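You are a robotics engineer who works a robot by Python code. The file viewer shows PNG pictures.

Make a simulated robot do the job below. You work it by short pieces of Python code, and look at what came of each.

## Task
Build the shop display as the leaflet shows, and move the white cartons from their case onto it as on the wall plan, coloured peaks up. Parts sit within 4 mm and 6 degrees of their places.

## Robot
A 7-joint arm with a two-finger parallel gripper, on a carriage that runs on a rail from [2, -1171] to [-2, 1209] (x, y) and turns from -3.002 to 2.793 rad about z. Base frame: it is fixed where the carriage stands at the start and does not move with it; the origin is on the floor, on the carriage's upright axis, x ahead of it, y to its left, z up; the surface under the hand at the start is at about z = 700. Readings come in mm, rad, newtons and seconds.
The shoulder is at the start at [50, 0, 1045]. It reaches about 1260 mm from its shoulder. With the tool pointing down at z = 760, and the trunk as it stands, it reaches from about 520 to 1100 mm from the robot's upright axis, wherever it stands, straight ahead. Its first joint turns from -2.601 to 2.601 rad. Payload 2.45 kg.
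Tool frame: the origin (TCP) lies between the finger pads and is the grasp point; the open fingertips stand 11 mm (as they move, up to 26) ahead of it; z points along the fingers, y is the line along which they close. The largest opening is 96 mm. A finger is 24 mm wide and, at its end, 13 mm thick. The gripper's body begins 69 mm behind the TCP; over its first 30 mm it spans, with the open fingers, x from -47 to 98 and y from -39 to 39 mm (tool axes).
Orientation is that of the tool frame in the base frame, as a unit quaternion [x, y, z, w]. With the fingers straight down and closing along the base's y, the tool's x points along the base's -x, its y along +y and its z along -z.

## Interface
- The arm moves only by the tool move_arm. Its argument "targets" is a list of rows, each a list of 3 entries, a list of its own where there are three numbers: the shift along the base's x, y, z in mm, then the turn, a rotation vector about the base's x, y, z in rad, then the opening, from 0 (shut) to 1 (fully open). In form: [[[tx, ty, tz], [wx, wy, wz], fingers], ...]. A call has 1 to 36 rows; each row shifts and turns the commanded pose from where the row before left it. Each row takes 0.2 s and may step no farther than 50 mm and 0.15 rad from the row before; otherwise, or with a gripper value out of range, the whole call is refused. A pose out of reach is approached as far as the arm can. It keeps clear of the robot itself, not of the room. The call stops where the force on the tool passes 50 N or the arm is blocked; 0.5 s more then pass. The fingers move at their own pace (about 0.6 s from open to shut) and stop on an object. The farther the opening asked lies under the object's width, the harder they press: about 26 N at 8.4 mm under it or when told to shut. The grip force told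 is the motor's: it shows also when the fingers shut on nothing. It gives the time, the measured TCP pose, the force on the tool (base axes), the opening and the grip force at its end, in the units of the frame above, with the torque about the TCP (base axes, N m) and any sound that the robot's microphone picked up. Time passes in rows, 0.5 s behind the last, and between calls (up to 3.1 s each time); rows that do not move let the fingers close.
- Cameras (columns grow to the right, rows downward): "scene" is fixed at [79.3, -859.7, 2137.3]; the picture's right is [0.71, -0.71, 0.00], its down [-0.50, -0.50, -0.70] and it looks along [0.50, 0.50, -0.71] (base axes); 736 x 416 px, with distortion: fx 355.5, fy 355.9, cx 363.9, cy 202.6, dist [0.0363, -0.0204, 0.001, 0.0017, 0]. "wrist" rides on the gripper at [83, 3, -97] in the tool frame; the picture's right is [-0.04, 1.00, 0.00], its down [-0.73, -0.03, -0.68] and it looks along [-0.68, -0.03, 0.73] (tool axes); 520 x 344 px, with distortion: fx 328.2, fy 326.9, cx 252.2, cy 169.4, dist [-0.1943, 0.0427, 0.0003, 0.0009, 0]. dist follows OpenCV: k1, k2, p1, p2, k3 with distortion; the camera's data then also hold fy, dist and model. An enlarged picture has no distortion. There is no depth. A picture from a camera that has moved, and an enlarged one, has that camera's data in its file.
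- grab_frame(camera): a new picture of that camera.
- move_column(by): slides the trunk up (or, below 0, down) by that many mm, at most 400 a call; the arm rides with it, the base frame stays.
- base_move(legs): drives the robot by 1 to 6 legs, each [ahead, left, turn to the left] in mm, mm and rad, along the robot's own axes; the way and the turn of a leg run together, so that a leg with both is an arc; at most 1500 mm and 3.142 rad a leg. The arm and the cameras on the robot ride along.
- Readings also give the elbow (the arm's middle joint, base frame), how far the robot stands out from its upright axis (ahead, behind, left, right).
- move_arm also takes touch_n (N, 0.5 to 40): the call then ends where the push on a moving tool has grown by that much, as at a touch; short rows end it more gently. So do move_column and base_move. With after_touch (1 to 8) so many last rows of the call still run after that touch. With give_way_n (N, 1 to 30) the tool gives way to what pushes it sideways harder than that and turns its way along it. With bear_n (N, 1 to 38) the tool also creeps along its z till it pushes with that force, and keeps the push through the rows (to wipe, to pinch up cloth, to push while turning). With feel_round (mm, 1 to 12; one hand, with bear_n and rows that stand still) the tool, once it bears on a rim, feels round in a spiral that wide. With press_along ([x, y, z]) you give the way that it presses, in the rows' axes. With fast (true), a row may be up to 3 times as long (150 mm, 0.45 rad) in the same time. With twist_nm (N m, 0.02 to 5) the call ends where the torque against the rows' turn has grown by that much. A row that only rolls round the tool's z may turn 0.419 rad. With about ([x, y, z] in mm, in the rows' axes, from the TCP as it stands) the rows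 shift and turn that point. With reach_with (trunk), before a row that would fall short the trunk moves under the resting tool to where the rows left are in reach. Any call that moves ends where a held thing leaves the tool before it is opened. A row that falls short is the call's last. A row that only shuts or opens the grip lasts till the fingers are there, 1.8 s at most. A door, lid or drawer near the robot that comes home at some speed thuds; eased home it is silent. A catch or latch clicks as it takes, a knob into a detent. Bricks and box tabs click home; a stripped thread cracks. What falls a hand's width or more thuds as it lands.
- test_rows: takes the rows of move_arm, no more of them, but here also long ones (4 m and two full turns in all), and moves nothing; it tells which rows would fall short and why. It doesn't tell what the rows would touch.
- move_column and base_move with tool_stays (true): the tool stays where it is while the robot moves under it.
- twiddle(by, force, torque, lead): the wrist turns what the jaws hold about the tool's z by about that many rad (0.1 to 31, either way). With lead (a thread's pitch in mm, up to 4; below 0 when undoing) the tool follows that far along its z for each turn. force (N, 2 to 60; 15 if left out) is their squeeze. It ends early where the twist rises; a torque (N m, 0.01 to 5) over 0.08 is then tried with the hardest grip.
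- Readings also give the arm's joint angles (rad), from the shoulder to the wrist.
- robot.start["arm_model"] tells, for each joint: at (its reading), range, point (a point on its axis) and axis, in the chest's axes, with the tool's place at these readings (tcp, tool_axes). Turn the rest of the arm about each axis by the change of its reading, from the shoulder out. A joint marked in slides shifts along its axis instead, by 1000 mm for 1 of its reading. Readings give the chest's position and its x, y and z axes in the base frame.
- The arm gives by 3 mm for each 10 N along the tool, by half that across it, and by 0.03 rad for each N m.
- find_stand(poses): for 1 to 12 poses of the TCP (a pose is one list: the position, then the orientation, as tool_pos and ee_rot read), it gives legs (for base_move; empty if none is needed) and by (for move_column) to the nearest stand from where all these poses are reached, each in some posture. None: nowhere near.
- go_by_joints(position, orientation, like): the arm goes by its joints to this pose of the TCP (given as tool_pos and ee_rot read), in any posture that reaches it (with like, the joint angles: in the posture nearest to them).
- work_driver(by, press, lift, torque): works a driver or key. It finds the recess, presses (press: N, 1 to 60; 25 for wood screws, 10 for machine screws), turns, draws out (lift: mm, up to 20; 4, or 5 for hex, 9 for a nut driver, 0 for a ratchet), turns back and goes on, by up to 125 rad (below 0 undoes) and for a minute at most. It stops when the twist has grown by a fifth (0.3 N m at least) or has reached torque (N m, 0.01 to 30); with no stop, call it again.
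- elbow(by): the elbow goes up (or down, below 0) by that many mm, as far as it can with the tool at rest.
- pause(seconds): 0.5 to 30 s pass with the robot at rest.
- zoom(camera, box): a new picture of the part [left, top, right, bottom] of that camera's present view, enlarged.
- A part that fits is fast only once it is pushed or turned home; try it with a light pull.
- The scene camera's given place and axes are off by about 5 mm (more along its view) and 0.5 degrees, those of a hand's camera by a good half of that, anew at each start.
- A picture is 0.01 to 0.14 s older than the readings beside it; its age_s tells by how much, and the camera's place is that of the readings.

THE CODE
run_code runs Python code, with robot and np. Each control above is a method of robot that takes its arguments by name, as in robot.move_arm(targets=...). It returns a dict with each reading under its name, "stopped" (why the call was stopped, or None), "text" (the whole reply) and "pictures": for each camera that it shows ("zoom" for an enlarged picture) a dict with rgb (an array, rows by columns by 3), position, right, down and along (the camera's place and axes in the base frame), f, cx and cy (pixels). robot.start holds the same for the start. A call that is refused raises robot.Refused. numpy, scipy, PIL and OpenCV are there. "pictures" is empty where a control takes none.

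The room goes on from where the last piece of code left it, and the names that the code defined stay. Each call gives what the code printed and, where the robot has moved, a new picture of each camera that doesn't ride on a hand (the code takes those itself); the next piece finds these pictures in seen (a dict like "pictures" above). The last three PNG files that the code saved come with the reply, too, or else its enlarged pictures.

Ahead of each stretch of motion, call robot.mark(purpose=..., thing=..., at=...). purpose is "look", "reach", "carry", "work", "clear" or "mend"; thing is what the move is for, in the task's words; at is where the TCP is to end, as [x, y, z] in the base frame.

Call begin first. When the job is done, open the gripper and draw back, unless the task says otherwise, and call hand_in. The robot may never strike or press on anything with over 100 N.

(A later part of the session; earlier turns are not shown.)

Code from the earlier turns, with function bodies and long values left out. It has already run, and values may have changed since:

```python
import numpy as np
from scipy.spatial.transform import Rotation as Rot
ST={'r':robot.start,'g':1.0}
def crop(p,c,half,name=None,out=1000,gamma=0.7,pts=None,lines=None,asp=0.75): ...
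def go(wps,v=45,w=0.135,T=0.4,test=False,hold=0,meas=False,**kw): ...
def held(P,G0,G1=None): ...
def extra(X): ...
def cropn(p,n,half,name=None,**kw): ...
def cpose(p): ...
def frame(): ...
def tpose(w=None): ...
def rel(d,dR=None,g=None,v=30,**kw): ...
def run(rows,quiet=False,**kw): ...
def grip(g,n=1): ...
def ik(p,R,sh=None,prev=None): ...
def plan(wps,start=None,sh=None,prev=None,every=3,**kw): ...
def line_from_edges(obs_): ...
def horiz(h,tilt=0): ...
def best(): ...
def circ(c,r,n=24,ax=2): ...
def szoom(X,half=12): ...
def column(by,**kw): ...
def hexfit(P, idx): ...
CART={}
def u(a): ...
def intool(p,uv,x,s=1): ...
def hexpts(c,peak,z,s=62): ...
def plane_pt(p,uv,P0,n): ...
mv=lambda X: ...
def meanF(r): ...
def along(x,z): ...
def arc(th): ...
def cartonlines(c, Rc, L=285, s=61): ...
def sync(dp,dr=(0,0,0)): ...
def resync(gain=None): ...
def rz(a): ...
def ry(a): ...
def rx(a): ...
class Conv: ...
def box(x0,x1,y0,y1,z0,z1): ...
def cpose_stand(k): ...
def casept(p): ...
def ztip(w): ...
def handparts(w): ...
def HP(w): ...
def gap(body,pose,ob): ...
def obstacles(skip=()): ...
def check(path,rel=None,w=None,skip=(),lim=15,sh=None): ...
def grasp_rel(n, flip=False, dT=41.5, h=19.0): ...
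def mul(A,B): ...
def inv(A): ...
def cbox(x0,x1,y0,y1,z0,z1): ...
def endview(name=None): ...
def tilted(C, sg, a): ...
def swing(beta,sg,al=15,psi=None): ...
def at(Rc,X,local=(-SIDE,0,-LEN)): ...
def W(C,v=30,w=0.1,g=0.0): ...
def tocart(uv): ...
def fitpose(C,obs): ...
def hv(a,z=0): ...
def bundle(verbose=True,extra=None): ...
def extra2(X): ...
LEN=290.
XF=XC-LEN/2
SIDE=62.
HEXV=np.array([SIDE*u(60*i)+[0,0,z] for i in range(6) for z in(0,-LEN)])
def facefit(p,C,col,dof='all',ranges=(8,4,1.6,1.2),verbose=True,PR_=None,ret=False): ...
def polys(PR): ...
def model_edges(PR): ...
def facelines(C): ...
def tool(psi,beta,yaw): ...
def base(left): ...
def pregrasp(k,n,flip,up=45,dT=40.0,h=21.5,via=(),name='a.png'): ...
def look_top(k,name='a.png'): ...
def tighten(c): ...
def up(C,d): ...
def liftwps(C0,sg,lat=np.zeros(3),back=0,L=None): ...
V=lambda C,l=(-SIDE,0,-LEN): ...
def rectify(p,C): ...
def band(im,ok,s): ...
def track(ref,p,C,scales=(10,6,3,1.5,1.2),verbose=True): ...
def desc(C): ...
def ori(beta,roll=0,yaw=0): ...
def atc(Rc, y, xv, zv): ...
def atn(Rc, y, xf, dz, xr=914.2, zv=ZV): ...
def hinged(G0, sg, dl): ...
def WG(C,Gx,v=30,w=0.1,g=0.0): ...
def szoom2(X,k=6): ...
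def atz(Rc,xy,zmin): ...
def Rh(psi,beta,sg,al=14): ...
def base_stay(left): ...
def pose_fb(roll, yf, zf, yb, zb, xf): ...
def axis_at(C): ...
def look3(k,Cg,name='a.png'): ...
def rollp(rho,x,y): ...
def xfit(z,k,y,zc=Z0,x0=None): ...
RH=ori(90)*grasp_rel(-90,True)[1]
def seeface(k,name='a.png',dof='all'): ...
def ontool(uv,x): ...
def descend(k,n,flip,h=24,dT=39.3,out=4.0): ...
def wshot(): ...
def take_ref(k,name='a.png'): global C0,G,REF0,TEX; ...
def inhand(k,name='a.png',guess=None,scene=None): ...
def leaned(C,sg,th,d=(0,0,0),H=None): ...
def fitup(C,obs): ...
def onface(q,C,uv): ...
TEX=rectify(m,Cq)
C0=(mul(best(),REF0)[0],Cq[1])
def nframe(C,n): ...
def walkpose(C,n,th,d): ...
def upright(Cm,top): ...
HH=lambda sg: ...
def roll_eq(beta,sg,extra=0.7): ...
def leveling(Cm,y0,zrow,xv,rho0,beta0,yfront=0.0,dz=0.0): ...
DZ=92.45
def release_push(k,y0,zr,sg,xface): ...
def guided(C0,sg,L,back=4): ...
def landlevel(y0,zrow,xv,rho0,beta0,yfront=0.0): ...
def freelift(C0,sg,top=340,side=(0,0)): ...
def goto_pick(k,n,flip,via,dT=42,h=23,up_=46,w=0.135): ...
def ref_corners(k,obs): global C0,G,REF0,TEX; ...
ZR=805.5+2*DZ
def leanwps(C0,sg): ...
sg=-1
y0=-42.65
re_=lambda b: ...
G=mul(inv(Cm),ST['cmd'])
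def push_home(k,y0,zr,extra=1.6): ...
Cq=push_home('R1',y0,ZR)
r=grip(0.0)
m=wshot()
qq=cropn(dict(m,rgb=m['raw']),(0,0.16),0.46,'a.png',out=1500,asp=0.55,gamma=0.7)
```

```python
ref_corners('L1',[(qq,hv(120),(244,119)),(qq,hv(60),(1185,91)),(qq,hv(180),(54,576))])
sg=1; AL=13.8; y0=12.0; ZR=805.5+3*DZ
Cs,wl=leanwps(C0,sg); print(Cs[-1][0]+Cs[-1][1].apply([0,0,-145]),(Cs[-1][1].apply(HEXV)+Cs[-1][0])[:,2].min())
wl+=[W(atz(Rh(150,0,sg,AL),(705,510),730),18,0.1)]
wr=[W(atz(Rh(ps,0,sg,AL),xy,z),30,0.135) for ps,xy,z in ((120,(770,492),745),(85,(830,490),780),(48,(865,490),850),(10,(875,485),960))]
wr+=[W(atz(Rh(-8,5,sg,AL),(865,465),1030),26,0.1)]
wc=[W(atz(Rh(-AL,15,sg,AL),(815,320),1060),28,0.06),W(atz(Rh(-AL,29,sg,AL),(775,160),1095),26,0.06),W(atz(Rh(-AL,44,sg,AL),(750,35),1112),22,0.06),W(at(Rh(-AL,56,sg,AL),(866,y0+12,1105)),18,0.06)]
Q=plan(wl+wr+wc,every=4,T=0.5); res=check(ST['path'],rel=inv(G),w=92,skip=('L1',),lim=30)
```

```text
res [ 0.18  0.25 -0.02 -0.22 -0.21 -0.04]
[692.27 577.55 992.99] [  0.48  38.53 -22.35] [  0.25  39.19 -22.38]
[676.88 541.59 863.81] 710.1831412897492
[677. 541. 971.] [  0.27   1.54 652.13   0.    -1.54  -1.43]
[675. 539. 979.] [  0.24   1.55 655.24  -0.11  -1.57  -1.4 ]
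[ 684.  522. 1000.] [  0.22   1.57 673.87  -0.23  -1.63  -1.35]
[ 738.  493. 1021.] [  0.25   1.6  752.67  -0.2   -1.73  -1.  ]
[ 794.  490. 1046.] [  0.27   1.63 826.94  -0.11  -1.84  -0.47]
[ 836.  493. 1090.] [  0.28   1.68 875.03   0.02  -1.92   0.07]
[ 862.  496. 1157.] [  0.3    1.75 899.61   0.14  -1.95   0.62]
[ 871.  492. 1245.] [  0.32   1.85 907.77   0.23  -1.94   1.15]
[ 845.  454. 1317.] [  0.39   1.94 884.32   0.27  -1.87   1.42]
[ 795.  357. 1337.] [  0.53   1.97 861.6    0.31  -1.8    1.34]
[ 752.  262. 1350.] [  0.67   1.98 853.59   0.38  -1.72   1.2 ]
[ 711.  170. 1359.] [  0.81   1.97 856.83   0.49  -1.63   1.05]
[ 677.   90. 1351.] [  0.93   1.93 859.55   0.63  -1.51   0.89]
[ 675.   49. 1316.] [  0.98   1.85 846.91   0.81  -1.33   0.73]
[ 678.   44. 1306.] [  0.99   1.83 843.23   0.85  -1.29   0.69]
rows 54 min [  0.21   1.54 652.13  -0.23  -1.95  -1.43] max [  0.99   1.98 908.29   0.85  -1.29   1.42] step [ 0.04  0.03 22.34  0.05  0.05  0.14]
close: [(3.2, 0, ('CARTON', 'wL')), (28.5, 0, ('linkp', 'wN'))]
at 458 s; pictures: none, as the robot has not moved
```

```python
robot.mark(purpose='carry',thing='blue carton to the top of the stack',at=[650.,51.,1083.])
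A=wl+wr[:3]; B=wr[3:]+wc
Q=plan(A,every=0,T=0.5); assert len(ST['path'])<=37
r=go(A,T=0.5)
Cm=inhand('L1'); assert r['gripper_width']>88 and ST['ncc']>0.8
Q=plan(B,every=0,T=0.6); assert len(ST['path'])<=37
r=go(B,T=0.6)
Cm=inhand('L1',scene='b.png')
```

```text
rows 25 min [  0.21   1.54 652.13  -0.23  -1.94  -1.43] max [  0.29   1.72 895.95   0.11  -1.54   0.47] step [ 0.01  0.02 21.63  0.04  0.03  0.13]
t 463.8 read [860.1, 495.8, 1131.3] true [ 860.04  496.22 1130.1 ] err [ 1.42  0.14 -1.95] [ 5.2  -0.83  3.72]
   F [-0.6, 0.3, -4.7] T [0.01, 0.0, 0.0] w 92.7 gf 24.9 q [0.304, 1.721, 0.218, 0.218, 0.113, -1.939, 0.468] stop: None []
track ncc 0.996 n 16222
in hand: shift [-0.02  0.74  0.54] rot [-2.   -0.   -0.08] w 92.7 tool [  0.44  38.57 -21.56]
  face [ 890.7   467.49 1144.19] yaw 137.7 beta 12.0 roll -89.6 far vertex [804.56 462.09 860.48] near vertex [ 849.3   421.35 1144.09]
rows 33 min [  0.29   1.72 842.88   0.11  -1.95   0.47] max [  0.99   1.98 907.51   0.85  -1.29   1.41] step [0.04 0.03 6.86 0.05 0.05 0.14]
t 471.2 read [680.3, 44.5, 1306.7] true [ 679.23   42.89 1305.01] err [ 1.61 -1.08 -1.45] [-0.31  1.42  2.58]
   F [0.3, -0.6, -4.7] T [0.17, 0.46, -0.02] w 92.1 gf 23.3 q [1.0, 1.831, 0.192, 0.192, 0.852, -1.295, 0.686] stop: None []
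track ncc 0.995 n 16318
in hand: shift [0.09 0.14 0.12] rot [-1.9   0.36 -0.89] w 92.1 tool [ -0.07  39.12 -21.19]
  face [ 658.65    4.82 1312.78] yaw 0.8 beta 56.4 roll -8.9 far vertex [ 866.07   17.53 1101.21] near vertex [ 624.6    13.96 1261.78]
at 471 s; pictures: scene, a.png, b.png
```

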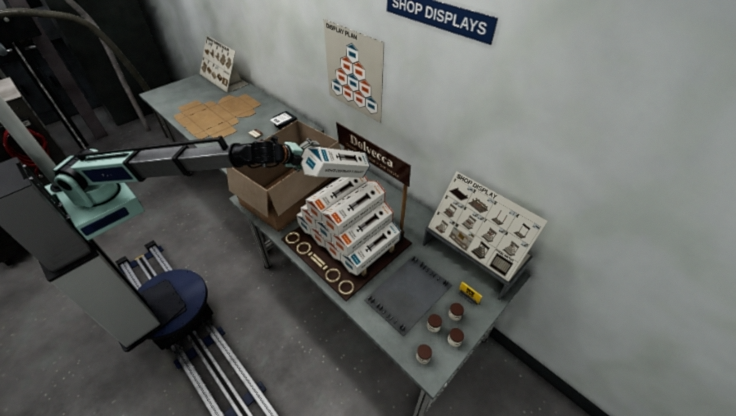

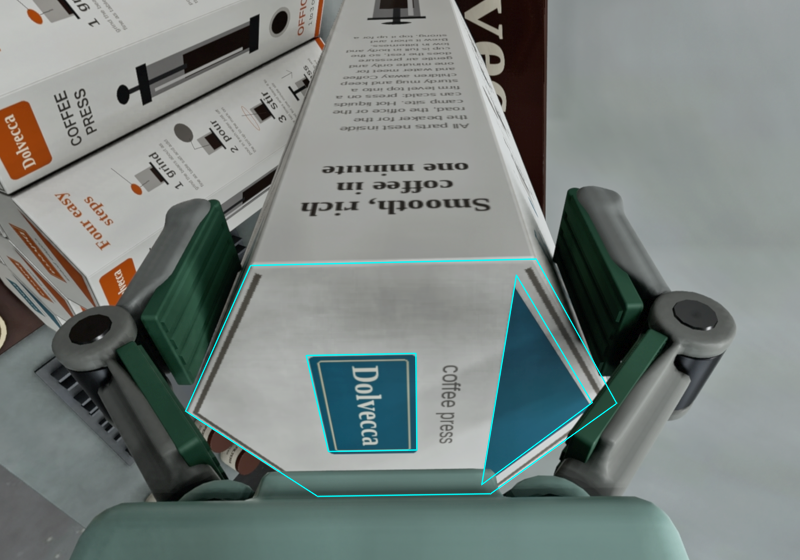

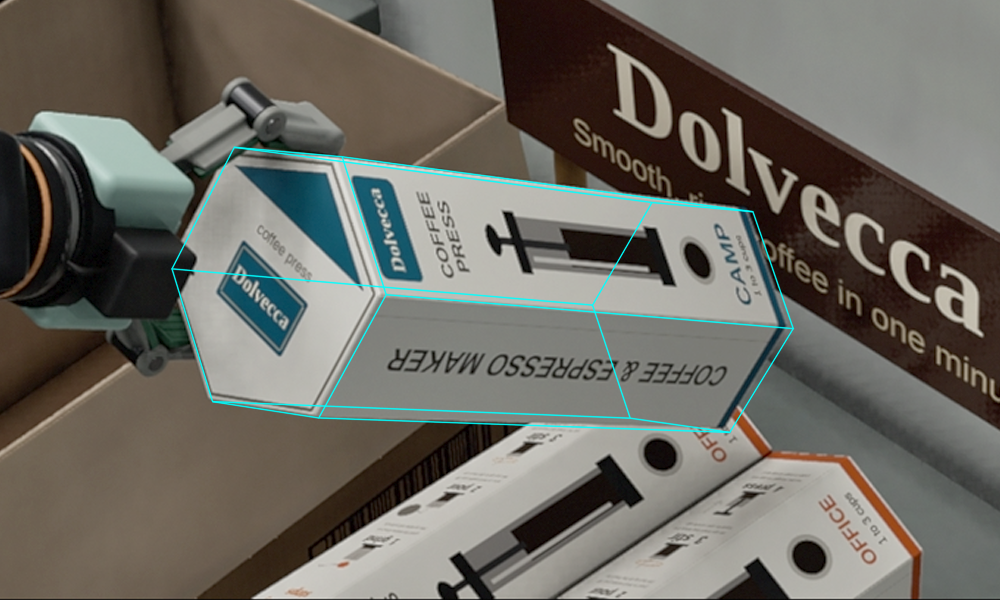

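```python
G=mul(inv(Cm),ST['cmd'])
re_=lambda b: roll_eq(b,sg,-0.5)
Cs=landlevel(y0-0.8,ZR-0.7,917,re_(77),77,0.0)
wp=[W(atc(ori(66,re_(66),0),y0-2,890,985+DZ),17,0.06),W(atc(ori(76,re_(76)),y0-1,913,948+DZ),16,0.055)]+[W(C,v,0.05) for C,v in zip(Cs,(9,13,13,9,4))]
Q=plan(wp,every=0,T=0.5); res=check(ST['path'],rel=inv(G),w=91,skip=('L1',),lim=30)
r=go(wp,T=0.5,hold=2); print(meanF(r))
Cm=inhand('L1',scene='b.png'); print(axis_at(Cm))
```

```text
rows 21 min [  0.99   1.4  781.75   0.85  -1.29  -0.2 ] max [  1.05   1.83 842.72   1.67  -1.06   0.69] step [ 0.01  0.03 10.55  0.06  0.04  0.07]
close: [(-3.1, 15, ('CARTON', 'R1')), (-2.2, 20, ('CARTON', 'L2')), (9.4, 15, ('fingm', 'L2')), (20.9, 10, ('CARTON', 'header')), (27.1, 19, ('fingm', 'R1'))]
t 476.1 read [648.5, 50.6, 1080.7] true [ 647.27   50.22 1079.92] err [-0.51 -0.24  0.15] [-1.59 -0.29 -3.81]
   F [-0.6, -0.3, -0.7] T [-0.03, -0.07, -0.01] w 91.6 gf 20.9 q [1.065, 1.407, 0.162, 0.162, 1.667, -1.087, -0.204] stop: None []
['mean force: [-0.45, -0.49, -1.38]']
track ncc 0.990 n 16367
in hand: shift [ 0.19 -0.75 -0.49] rot [-1.71  0.42 -1.28] w 91.6 tool [ -0.43  39.91 -20.68]
  face [ 627.15   10.52 1080.34] yaw -0.0 beta 89.9 roll -0.4 far vertex [ 917.05   10.83 1017.88] near vertex [ 627.06   10.91 1018.35]
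[array([  10.5, 1080.2]), array([  10.4, 1079.9])]
at 476 s; pictures: scene, a.png, b.png
```

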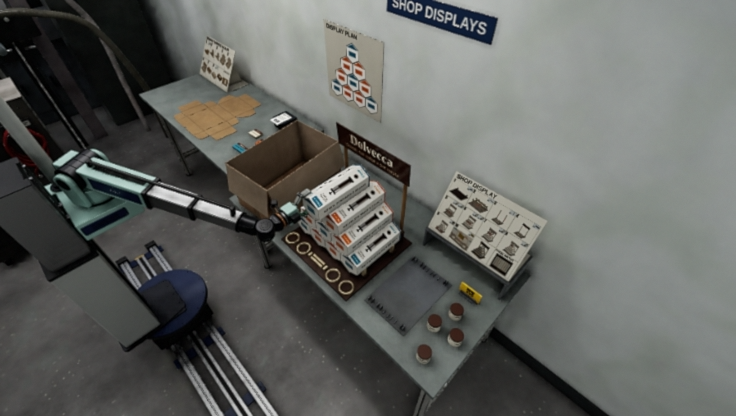

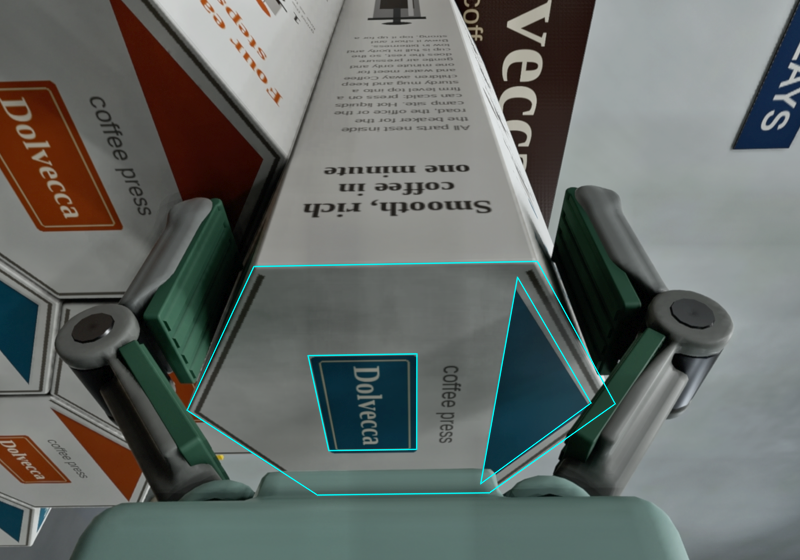

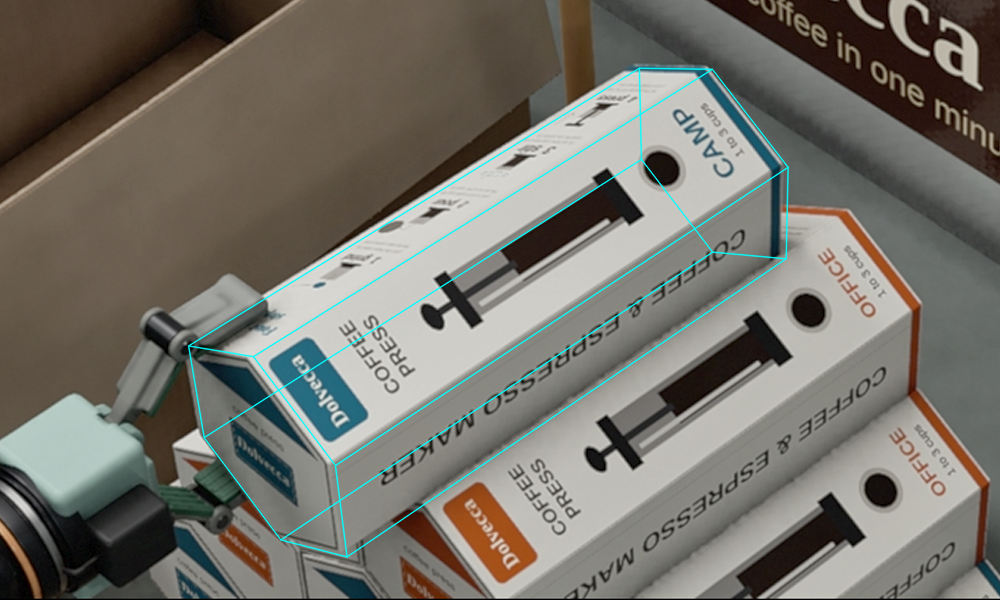

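```python
Cq,Tm=release_push('L1',y0,ZR-1,sg,626.5)
assert abs(Cq[0][1]-y0)<3.5 and abs(Cq[0][2]-ZR)<4
Cq=push_home('L1',y0,ZR-1,1.3)
```

```text
rows 10 min [  1.05   1.4  760.41   1.65  -1.14  -0.2 ] max [  1.14   1.41 788.01   1.67  -1.09  -0.18] step [0.02 0.   9.57 0.   0.02 0.01]
close: [(1.6, 0, ('fingp', 'L1')), (4.2, 0, ('fingm', 'L1'))]
t 478.6 read [588.9, 19.0, 1086.6] true [ 588.88   20.03 1086.01] err [-4.62  8.03  7.16] [  2.02 -34.61  13.54]
   F [-6.9, 12.8, 12.3] T [0.15, -0.81, 0.19] w 84.8 gf 24.4 q [1.148, 1.405, 0.162, 0.162, 1.679, -1.162, -0.192] stop: None []
facefit: too few 2 8
facefit: too few 1 3
  face [ 626.5    12.   1081.85] yaw 0.0 beta 90.0 roll 0.0 far vertex [ 916.5    12.   1019.85] near vertex [ 626.5    12.   1019.85]
tool [ 588.88   20.03 1086.01] face - tool [37.62 -8.03 -4.16]
t 480.7 read [645.8, 21.6, 1091.0] true [ 644.81   23.37 1091.37] err [-8.16 11.37 12.52] [-17.34 -19.93   9.31]
   F [-12.5, 15.9, 24.4] T [-0.4, -0.18, -0.01] w 85.2 gf 25.9 q [1.082, 1.417, 0.173, 0.173, 1.672, -1.089, -0.197] stop: None []
facefit: too few 1 8
facefit: too few 1 3
  face [ 674.1    12.   1081.85] yaw 0.0 beta 90.0 roll 0.0 far vertex [ 964.1    12.   1019.85] near vertex [ 674.1    12.   1019.85]
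tool [ 644.81   23.37 1091.37] face - tool [ 29.29 -11.37  -9.52]
at 481 s; pictures: scene, a.png, b.png
```

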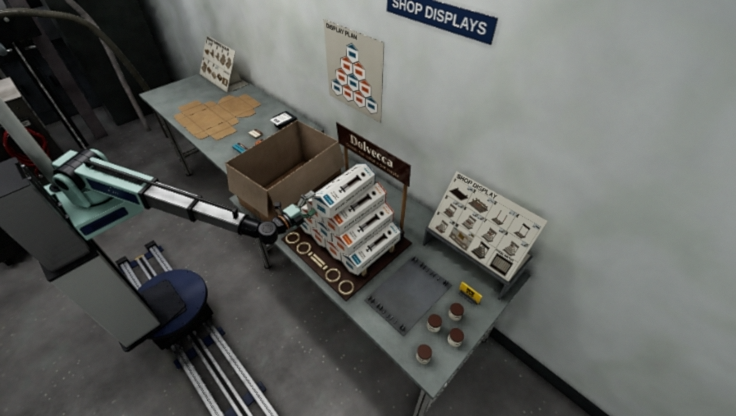

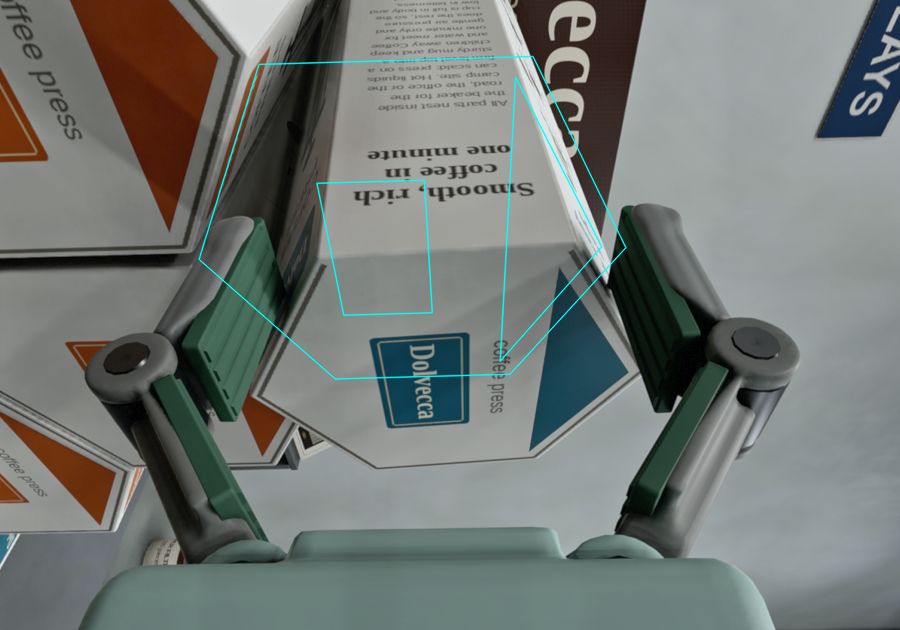

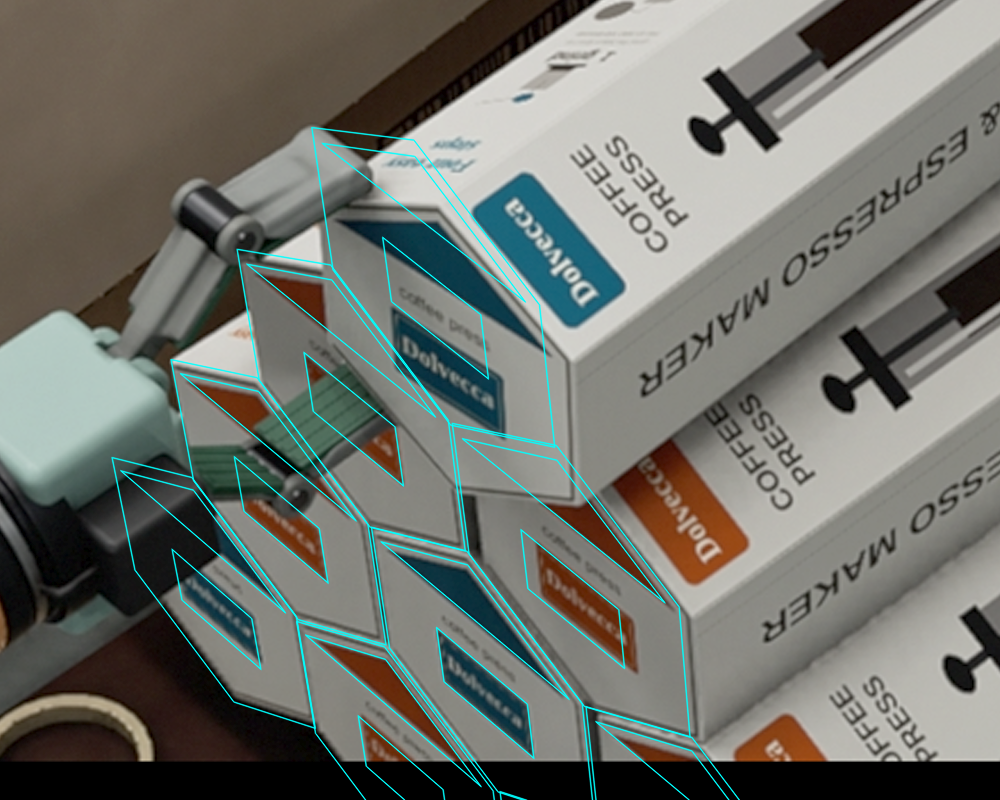

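```python
m=wshot(); Tm=tpose(m)
Cg=(Tm[0]+[-8,-44,2],ori(90,5,6))
Ct=track(TEX,m,Cg,scales=(16,10,6,3,1.5)); desc(Ct); print('tool in carton',mul(inv(Ct),Tm)[0],axis_at(Ct))
cropn(dict(m,rgb=m['raw']),(0,0),0.8,'a.png',out=900,asp=0.7,gamma=0.7,lines=facelines(Ct)[:3])
crop(szoom((800,0,1040)),(800,0,1040),340,'b.png',lines=cartonlines(*Ct,L=LEN,s=SIDE)+cartonlines(*CART['R1']['pose'],L=LEN,s=SIDE)[:2],asp=0.6,out=1400)
crop(szoom((760,-40,880)),(720,-40,880),300,'c.png',lines=sum([facelines(CART[j]['pose'])[:3] for j in CART if j!='L1'],[]),asp=0.75,out=1300)
print(ST['r']['text'])
```

```text
track ncc 0.978 n 17917
  face [ 655.33  -23.08 1092.83] yaw 5.7 beta 87.4 roll 0.2 far vertex [ 940.81    4.95 1017.57] near vertex [ 652.52  -23.62 1030.89]
tool in carton [-1.52 47.26  5.81] [array([ -16.3, 1089.6]), array([   2.6, 1080.9])]
clock: 480.7
tool_pos: [645.8, 21.6, 1091.0]
ee_rot: [0.489, 0.501, 0.503, 0.507]
contact_force: [-12.5, 15.9, 24.4]
ft_torque: [-0.4, -0.18, -0.01]
gripper_width: 85.2
finger_force: 25.9
joint angles: [1.082, 1.417, 0.173, 0.173, 1.672, -1.089, -0.197]
elbow: [385.9, 103.1, 1099.2]
joints allow a turn about the tool's z of: [3.142, -2.793]
trunk travel left (down, up): [-712.0, -2.0]
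robot x, y, heading: [-1.7, 714.8, 0.005]
stands out: [655.0, 267.0, 704.0, 2099.0]
chest position: [-3.1, 720.2, 1207.4]
chest axes: [[0.9999, 0.0113, 0.0023], [-0.0113, 0.9999, -0.003], [-0.0024, 0.0029, 1.0]]
at 481 s; pictures: a.png, b.png, c.png
```

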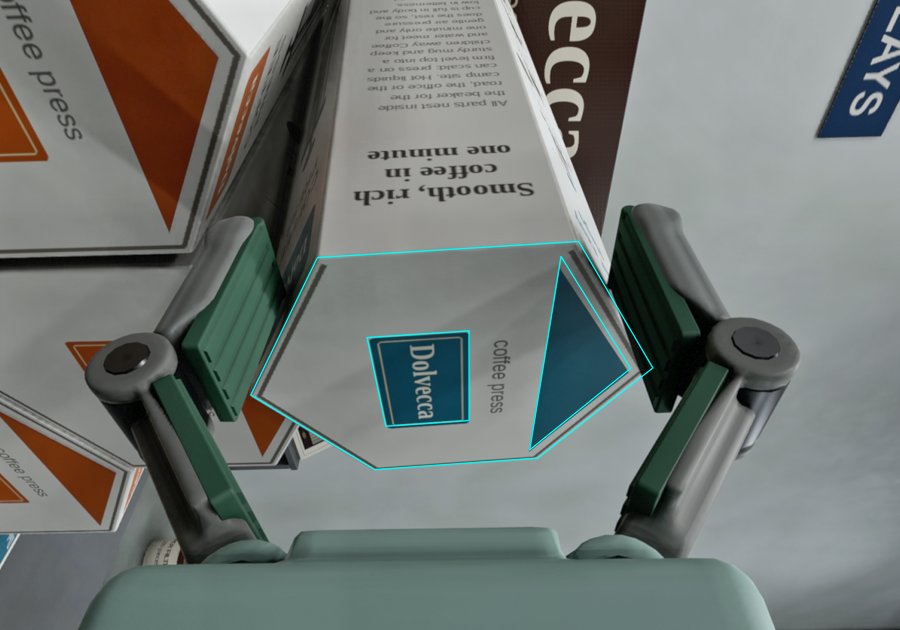

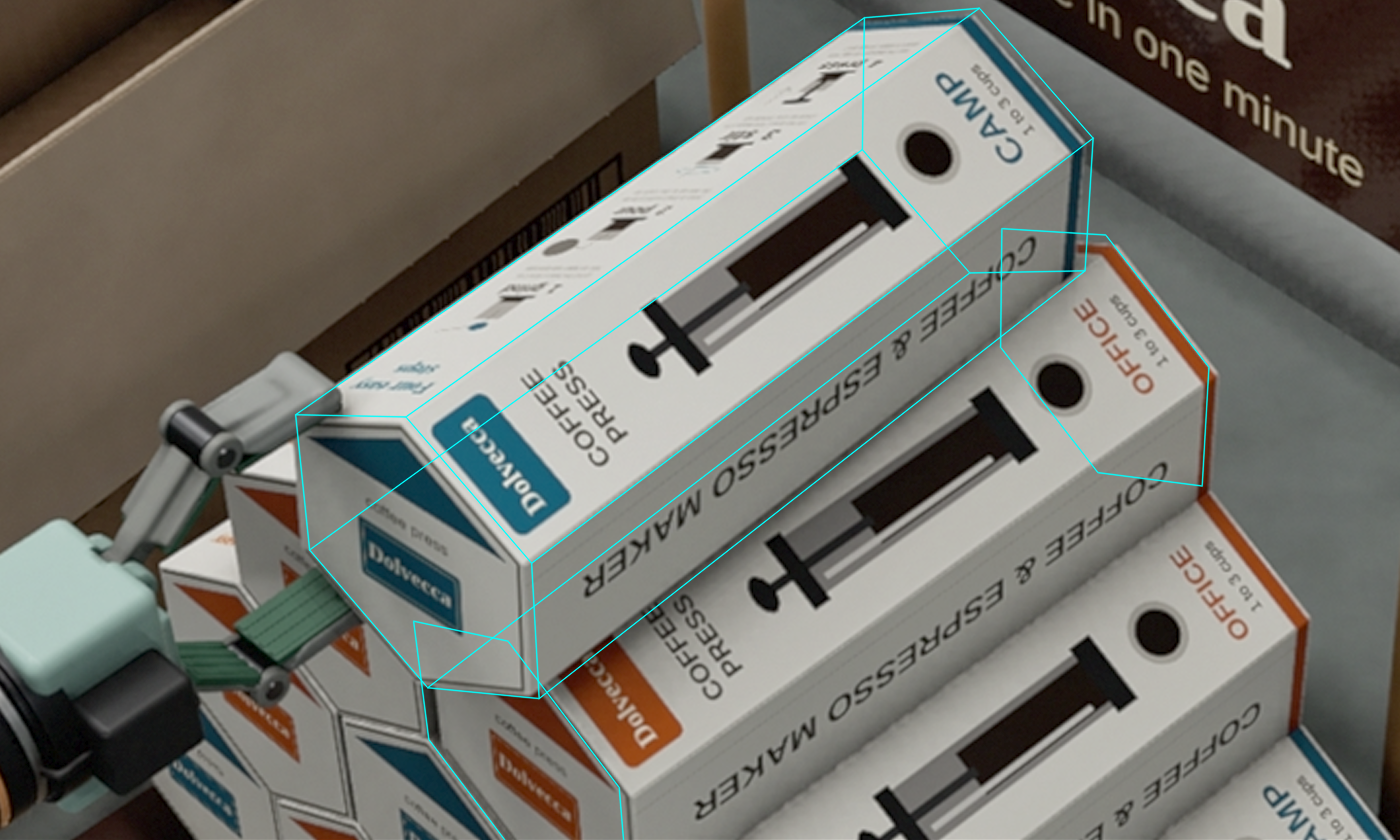

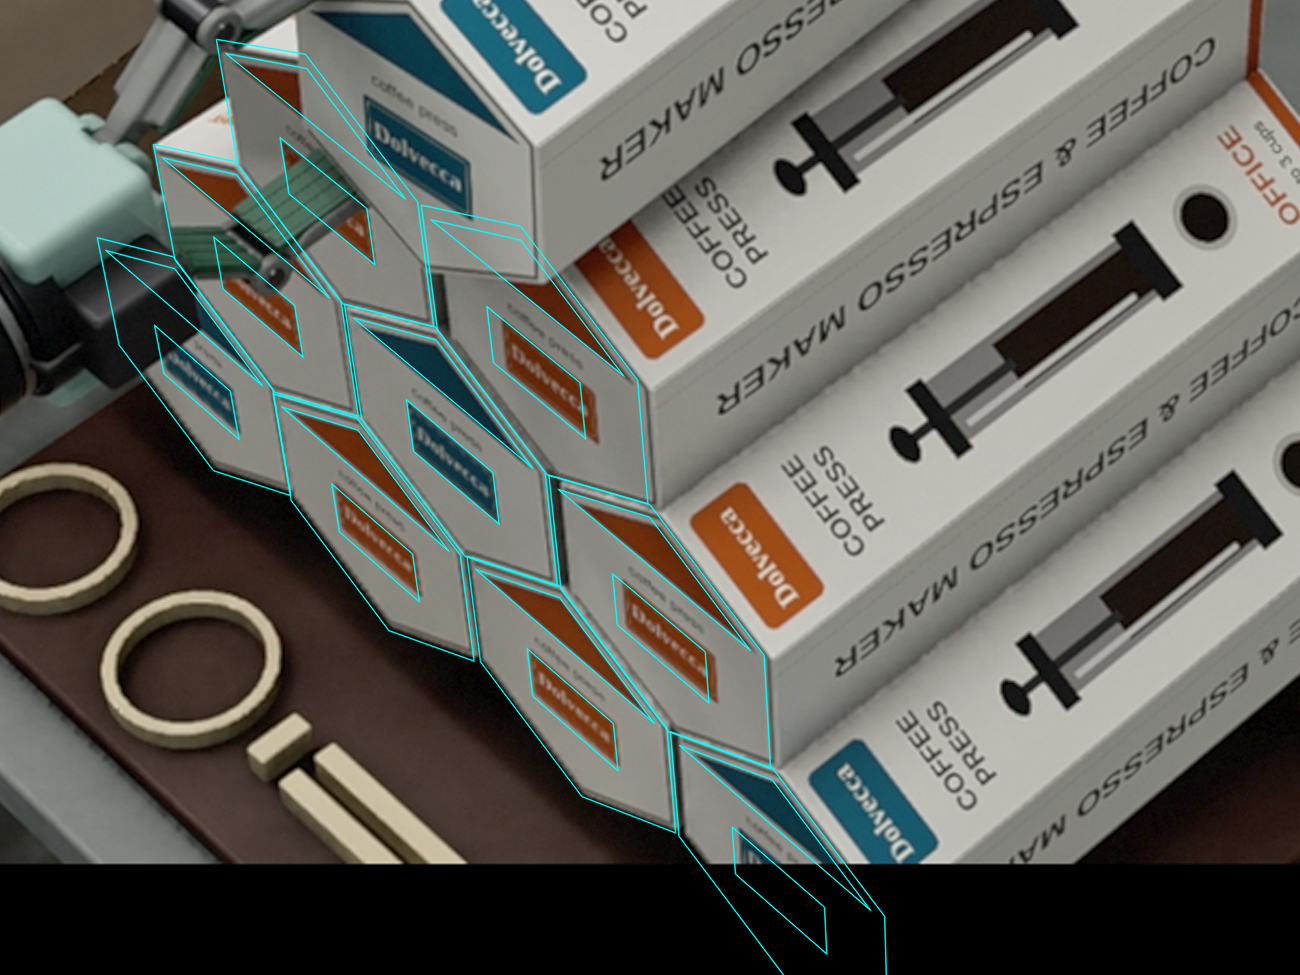

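```python
ST['rel']=mul(inv(Tm),Ct)
robot.mark(purpose='mend',thing='top blue carton, back into its groove',at=[645.,53.,1083.])
Ta=Tm; Rt=Rot.from_rotvec([0,np.radians(-1.0),0])*Ta[1]
wp=[(Ta[0]+[0,0,1.5],Ta[1],0.0,5,0.02),(Ta[0]+[0,16,-2.0],None,0.0,5),(Ta[0]+[0,30,-9.0],Rt,0.0,5)]
Q=plan(wp,every=0,T=0.3); res=check(ST['path'],w=85,skip=('L1',),lim=15)
r=go(wp,T=0.3,hold=2); print(meanF(r))
Cm=inhand('L1',scene='b.png'); print(axis_at(Cm))
crop(szoom((760,-40,880)),(720,-40,880),300,'c.png',lines=sum([facelines(CART[j]['pose'])[:3] for j in CART if j!='L1'],[]),asp=0.75,out=1300)
```

```text
rows 12 min [  1.05   1.4  781.44   1.66  -1.09  -0.23] max [  1.07   1.42 818.39   1.71  -1.07  -0.18] step [0.   0.01 4.   0.01 0.   0.01]
close: [(4.9, 0, ('fingm', 'L2')), (4.9, 0, ('fingm', 'R1'))]
t 483.6 read [644.7, 53.4, 1083.3] true [ 644.36   53.25 1082.98] err [-0.45 -0.12  0.6 ] [-0.07 -9.13 -0.19]
   F [-0.5, -0.1, -0.7] T [0.01, -0.33, -0.05] w 83.3 gf 21.2 q [1.063, 1.398, 0.159, 0.159, 1.717, -1.079, -0.241] stop: None []
['mean force: [0.09, -0.28, -1.13]']
track ncc 0.990 n 16536
in hand: shift [  0.15  -8.98 -29.68] rot [ 0.35  3.08 -1.15] w 83.3 tool [-1.   47.55  7.02]
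  face [ 652.47    5.92 1083.84] yaw 1.0 beta 89.3 roll 0.0 far vertex [ 941.65   10.85 1018.29] near vertex [ 651.71    5.86 1021.84]
[array([   7.2, 1083. ]), array([  10.4, 1080.6])]
at 484 s; pictures: scene, a.png, b.png, c.png
```

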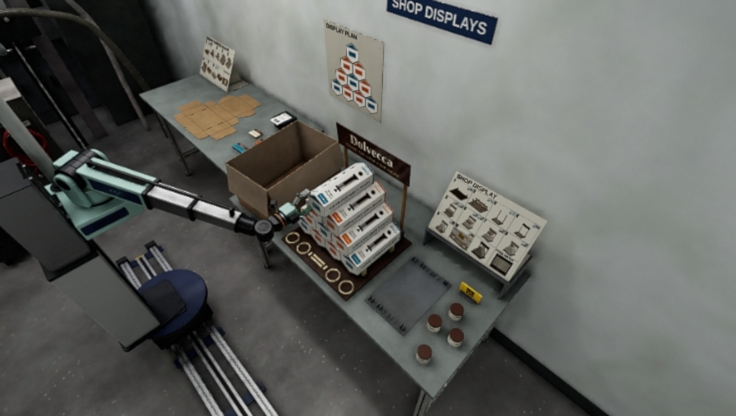

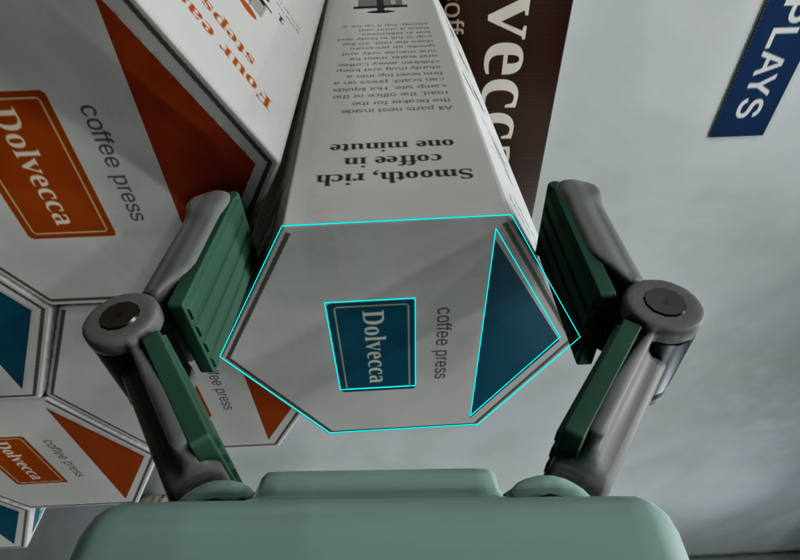

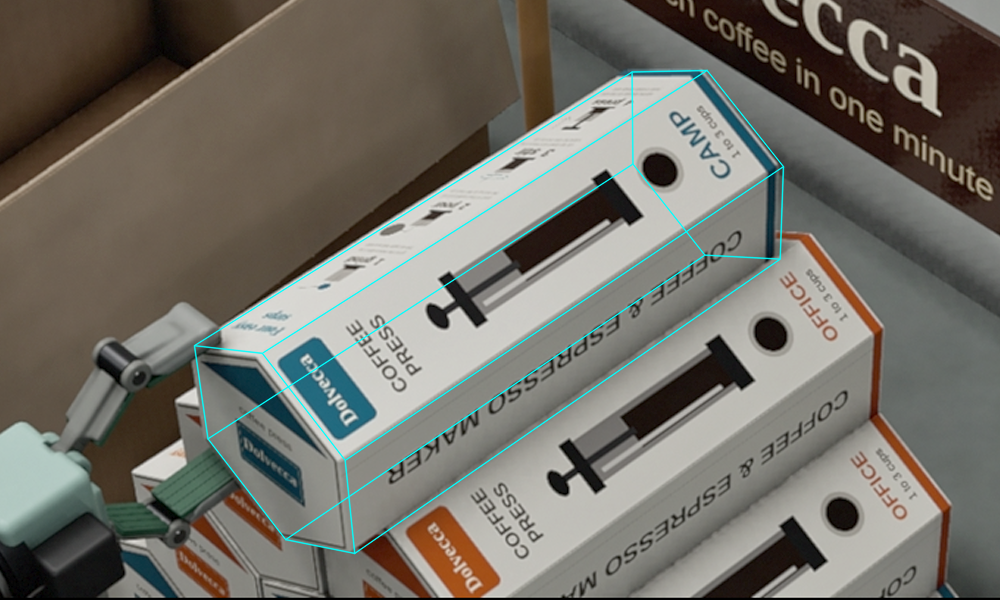

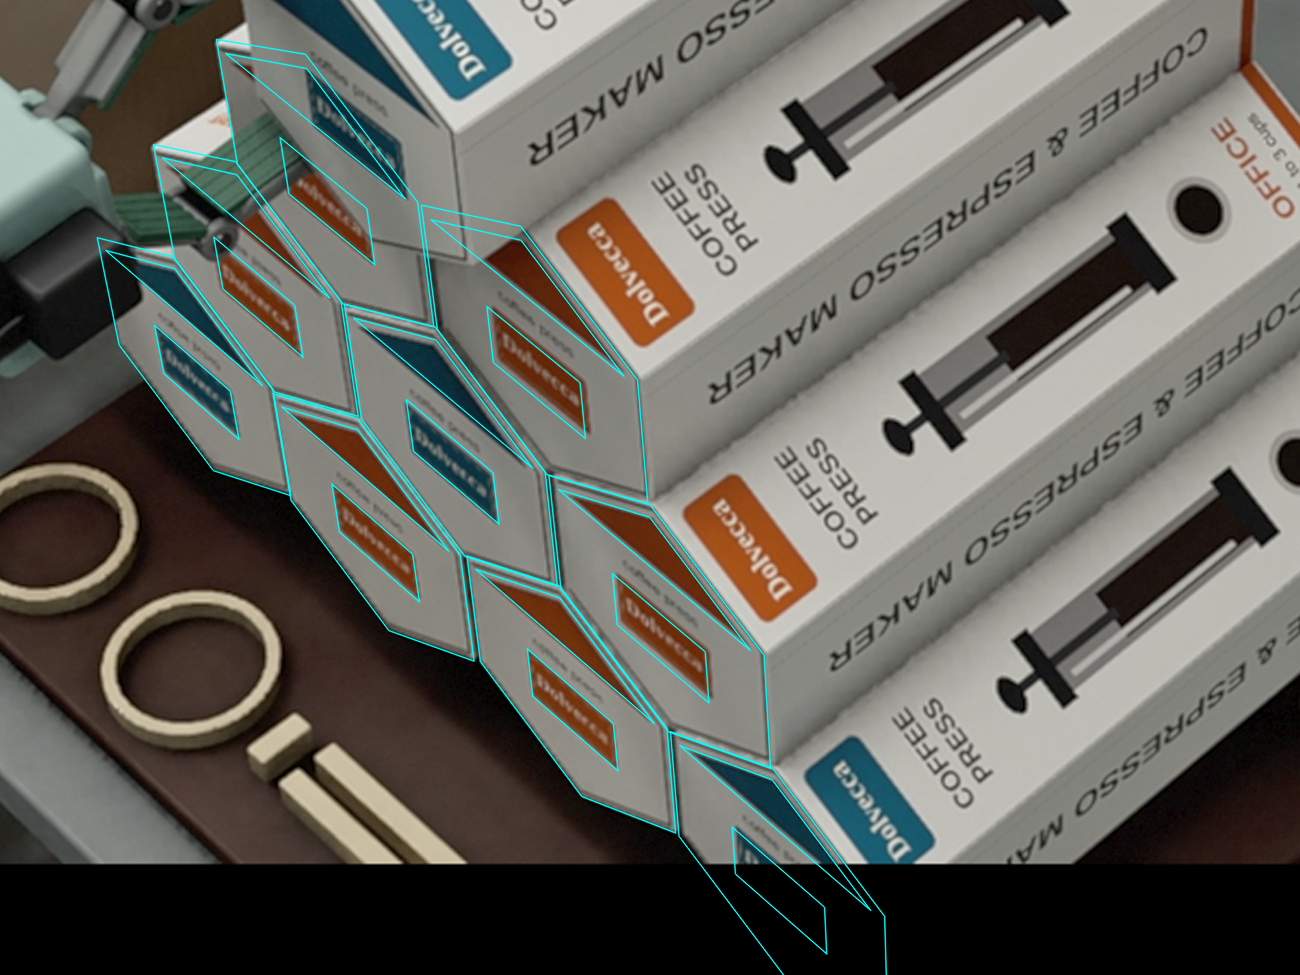

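```python
r=rel([0,5,-3],v=3,T=0.2)
r=grip(1.0); print(r['gripper_width'])
assert r['gripper_width']>93
CART['L1']['pose']=(np.array([651,y0,ZR-1.5]),ori(90))
p,R=ST['cmd']; xb=651-34
wp=[(np.array([xb+4,p[1]+1,p[2]]),None,1.0,14),(np.array([xb-1,y0+22,ZR-4]),RH,0.75,14),(np.array([xb,y0,ZR-4]),RH,0.42,12)]
Q=plan(wp,every=0,T=0.3); res=check(ST['path'],lim=8)
r=go(wp,T=0.3)
Cq,Tm=seeface('L1')
```

```text
t 484.9 read [645.2, 57.0, 1080.2] true [ 643.15   57.42 1079.16] err [-1.66 -0.95 -0.22] [-8.49 -6.89 -1.78]
   F [-0.9, -1.9, 0.3] T [0.07, -0.13, -0.01] w 82.3 gf 24.3 q [1.061, 1.393, 0.157, 0.157, 1.717, -1.075, -0.251] stop: None []
t 486.4 read [644.9, 57.2, 1079.5] true [ 642.98   58.38 1078.34] err [-1.84  0.01 -1.03] [-0.96  1.35 -1.83]
   F [0.6, -0.1, 0.5] T [0.02, 0.0, 0.0] w 96.1 gf 0.1 q [1.059, 1.395, 0.157, 0.157, 1.709, -1.073, -0.241] stop: None []
96.1
rows 7 min [  1.05   1.39 765.83   1.65  -1.11  -0.24] max [  1.11   1.41 798.49   1.71  -1.07  -0.18] step [0.01 0.01 9.89 0.03 0.01 0.03]
close: [(3.9, 0, ('fingp', 'L1')), (6.1, 0, ('fingm', 'L1'))]
t 488.3 read [618.5, 12.2, 1078.9] true [ 617.24   12.54 1079.02] err [0.24 0.54 0.17] [-3.3  -4.39 -1.39]
   F [-0.2, 0.2, -0.5] T [0.02, 0.0, 0.0] w 39.6 gf 0.1 q [1.119, 1.408, 0.169, 0.169, 1.655, -1.114, -0.185] stop: None []
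facefit n 96 hex 38 med err 0.24
facefit n 96 hex 38 med err 0.12
  face [ 652.09   10.26 1080.95] yaw -1.9 beta 89.5 roll -0.2 far vertex [ 941.39    0.84 1016.48] near vertex [ 651.56   10.47 1018.95]
tool [ 617.24   12.54 1079.02] face - tool [34.84 -2.27  1.93]
at 488 s; pictures: scene, a.png
```

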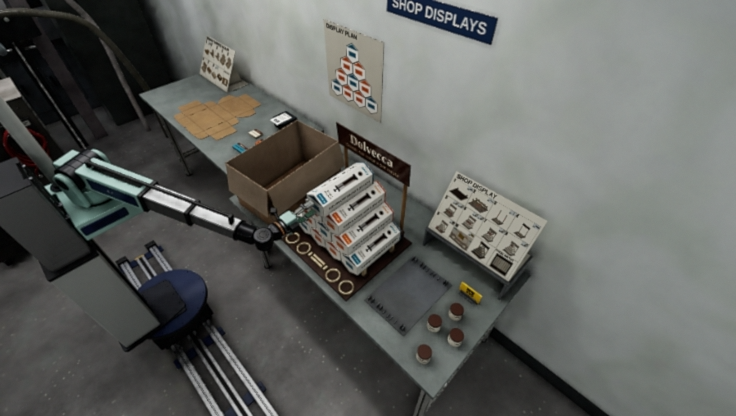

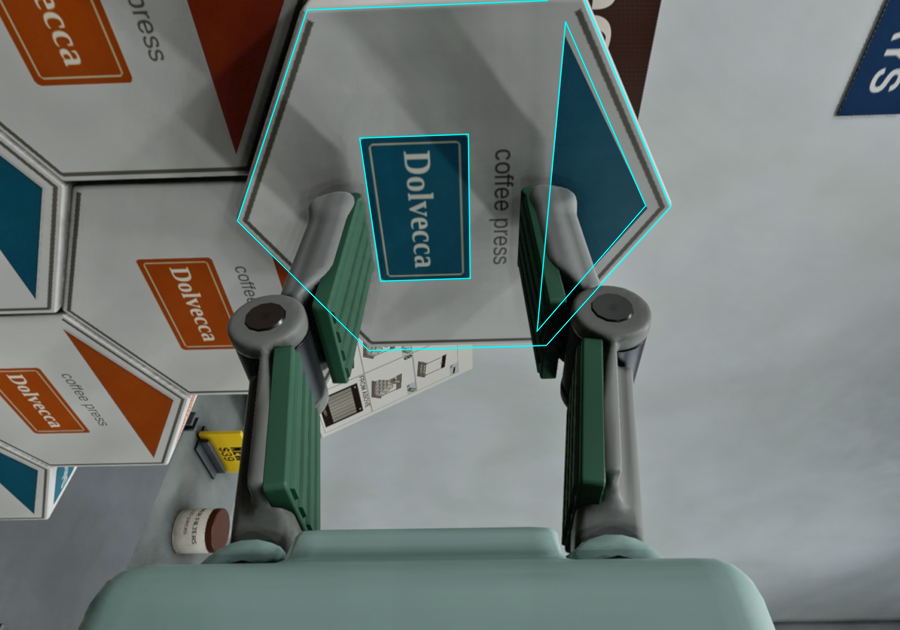

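```python
Cq=push_home('L1',y0,ZR-1,1.3)
```

```text
t 489.8 read [648.3, 13.5, 1078.3] true [ 647.41   13.73 1078.2 ] err [-1.91  1.73 -0.65] [-3.14 -2.22  0.59]
   F [-2.4, -0.2, 1.1] T [0.02, 0.05, -0.03] w 39.6 gf 0.0 q [1.084, 1.412, 0.176, 0.176, 1.658, -1.08, -0.187] stop: None []
facefit n 92 hex 36 med err 0.35
facefit n 94 hex 37 med err 0.11
  face [ 673.54   11.02 1081.06] yaw -1.7 beta 89.5 roll -0.2 far vertex [ 962.85    2.65 1016.48] near vertex [ 672.99   11.26 1019.06]
tool [ 647.41   13.73 1078.2 ] face - tool [26.13 -2.71  2.86]
at 490 s; pictures: scene, a.png, b.png
```

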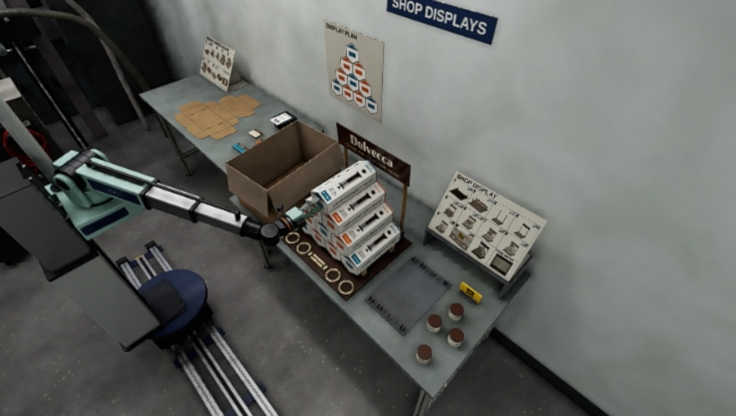

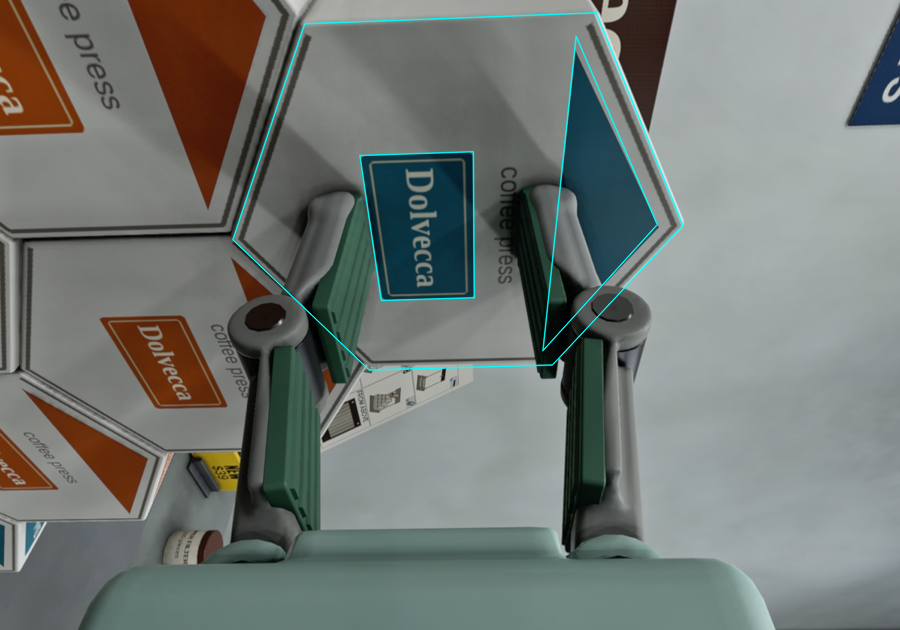

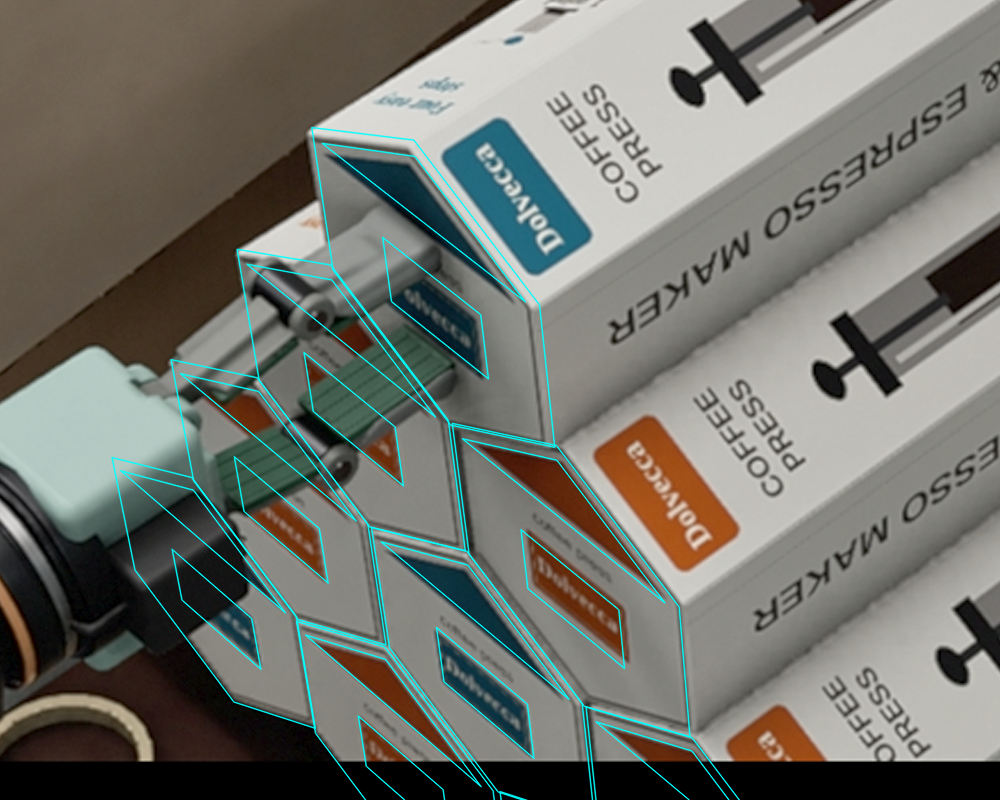

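```python
print(ST['r']['clock'],ST['r']['tool_pos'],tpose()[0],ST['cmd'][0])
zj=szoom((780,-650,740)); 
qj=crop(zj,(780,-650,740),330,'a.png',asp=0.6,out=1500)
zc=szoom((990,-610,740)); qc=crop(zc,(990,-610,740),110,'b.png',asp=0.75,out=1000)
zs=szoom((620,12,725)); qs=crop(zs,(620,12,725),250,'c.png',asp=0.7,out=1300)
```

```text
489.8 [648.3, 13.5, 1078.3] [ 647.41   13.73 1078.2 ] [ 649.32   12.   1078.85]
at 490 s; pictures: a.png, b.png, c.png
```

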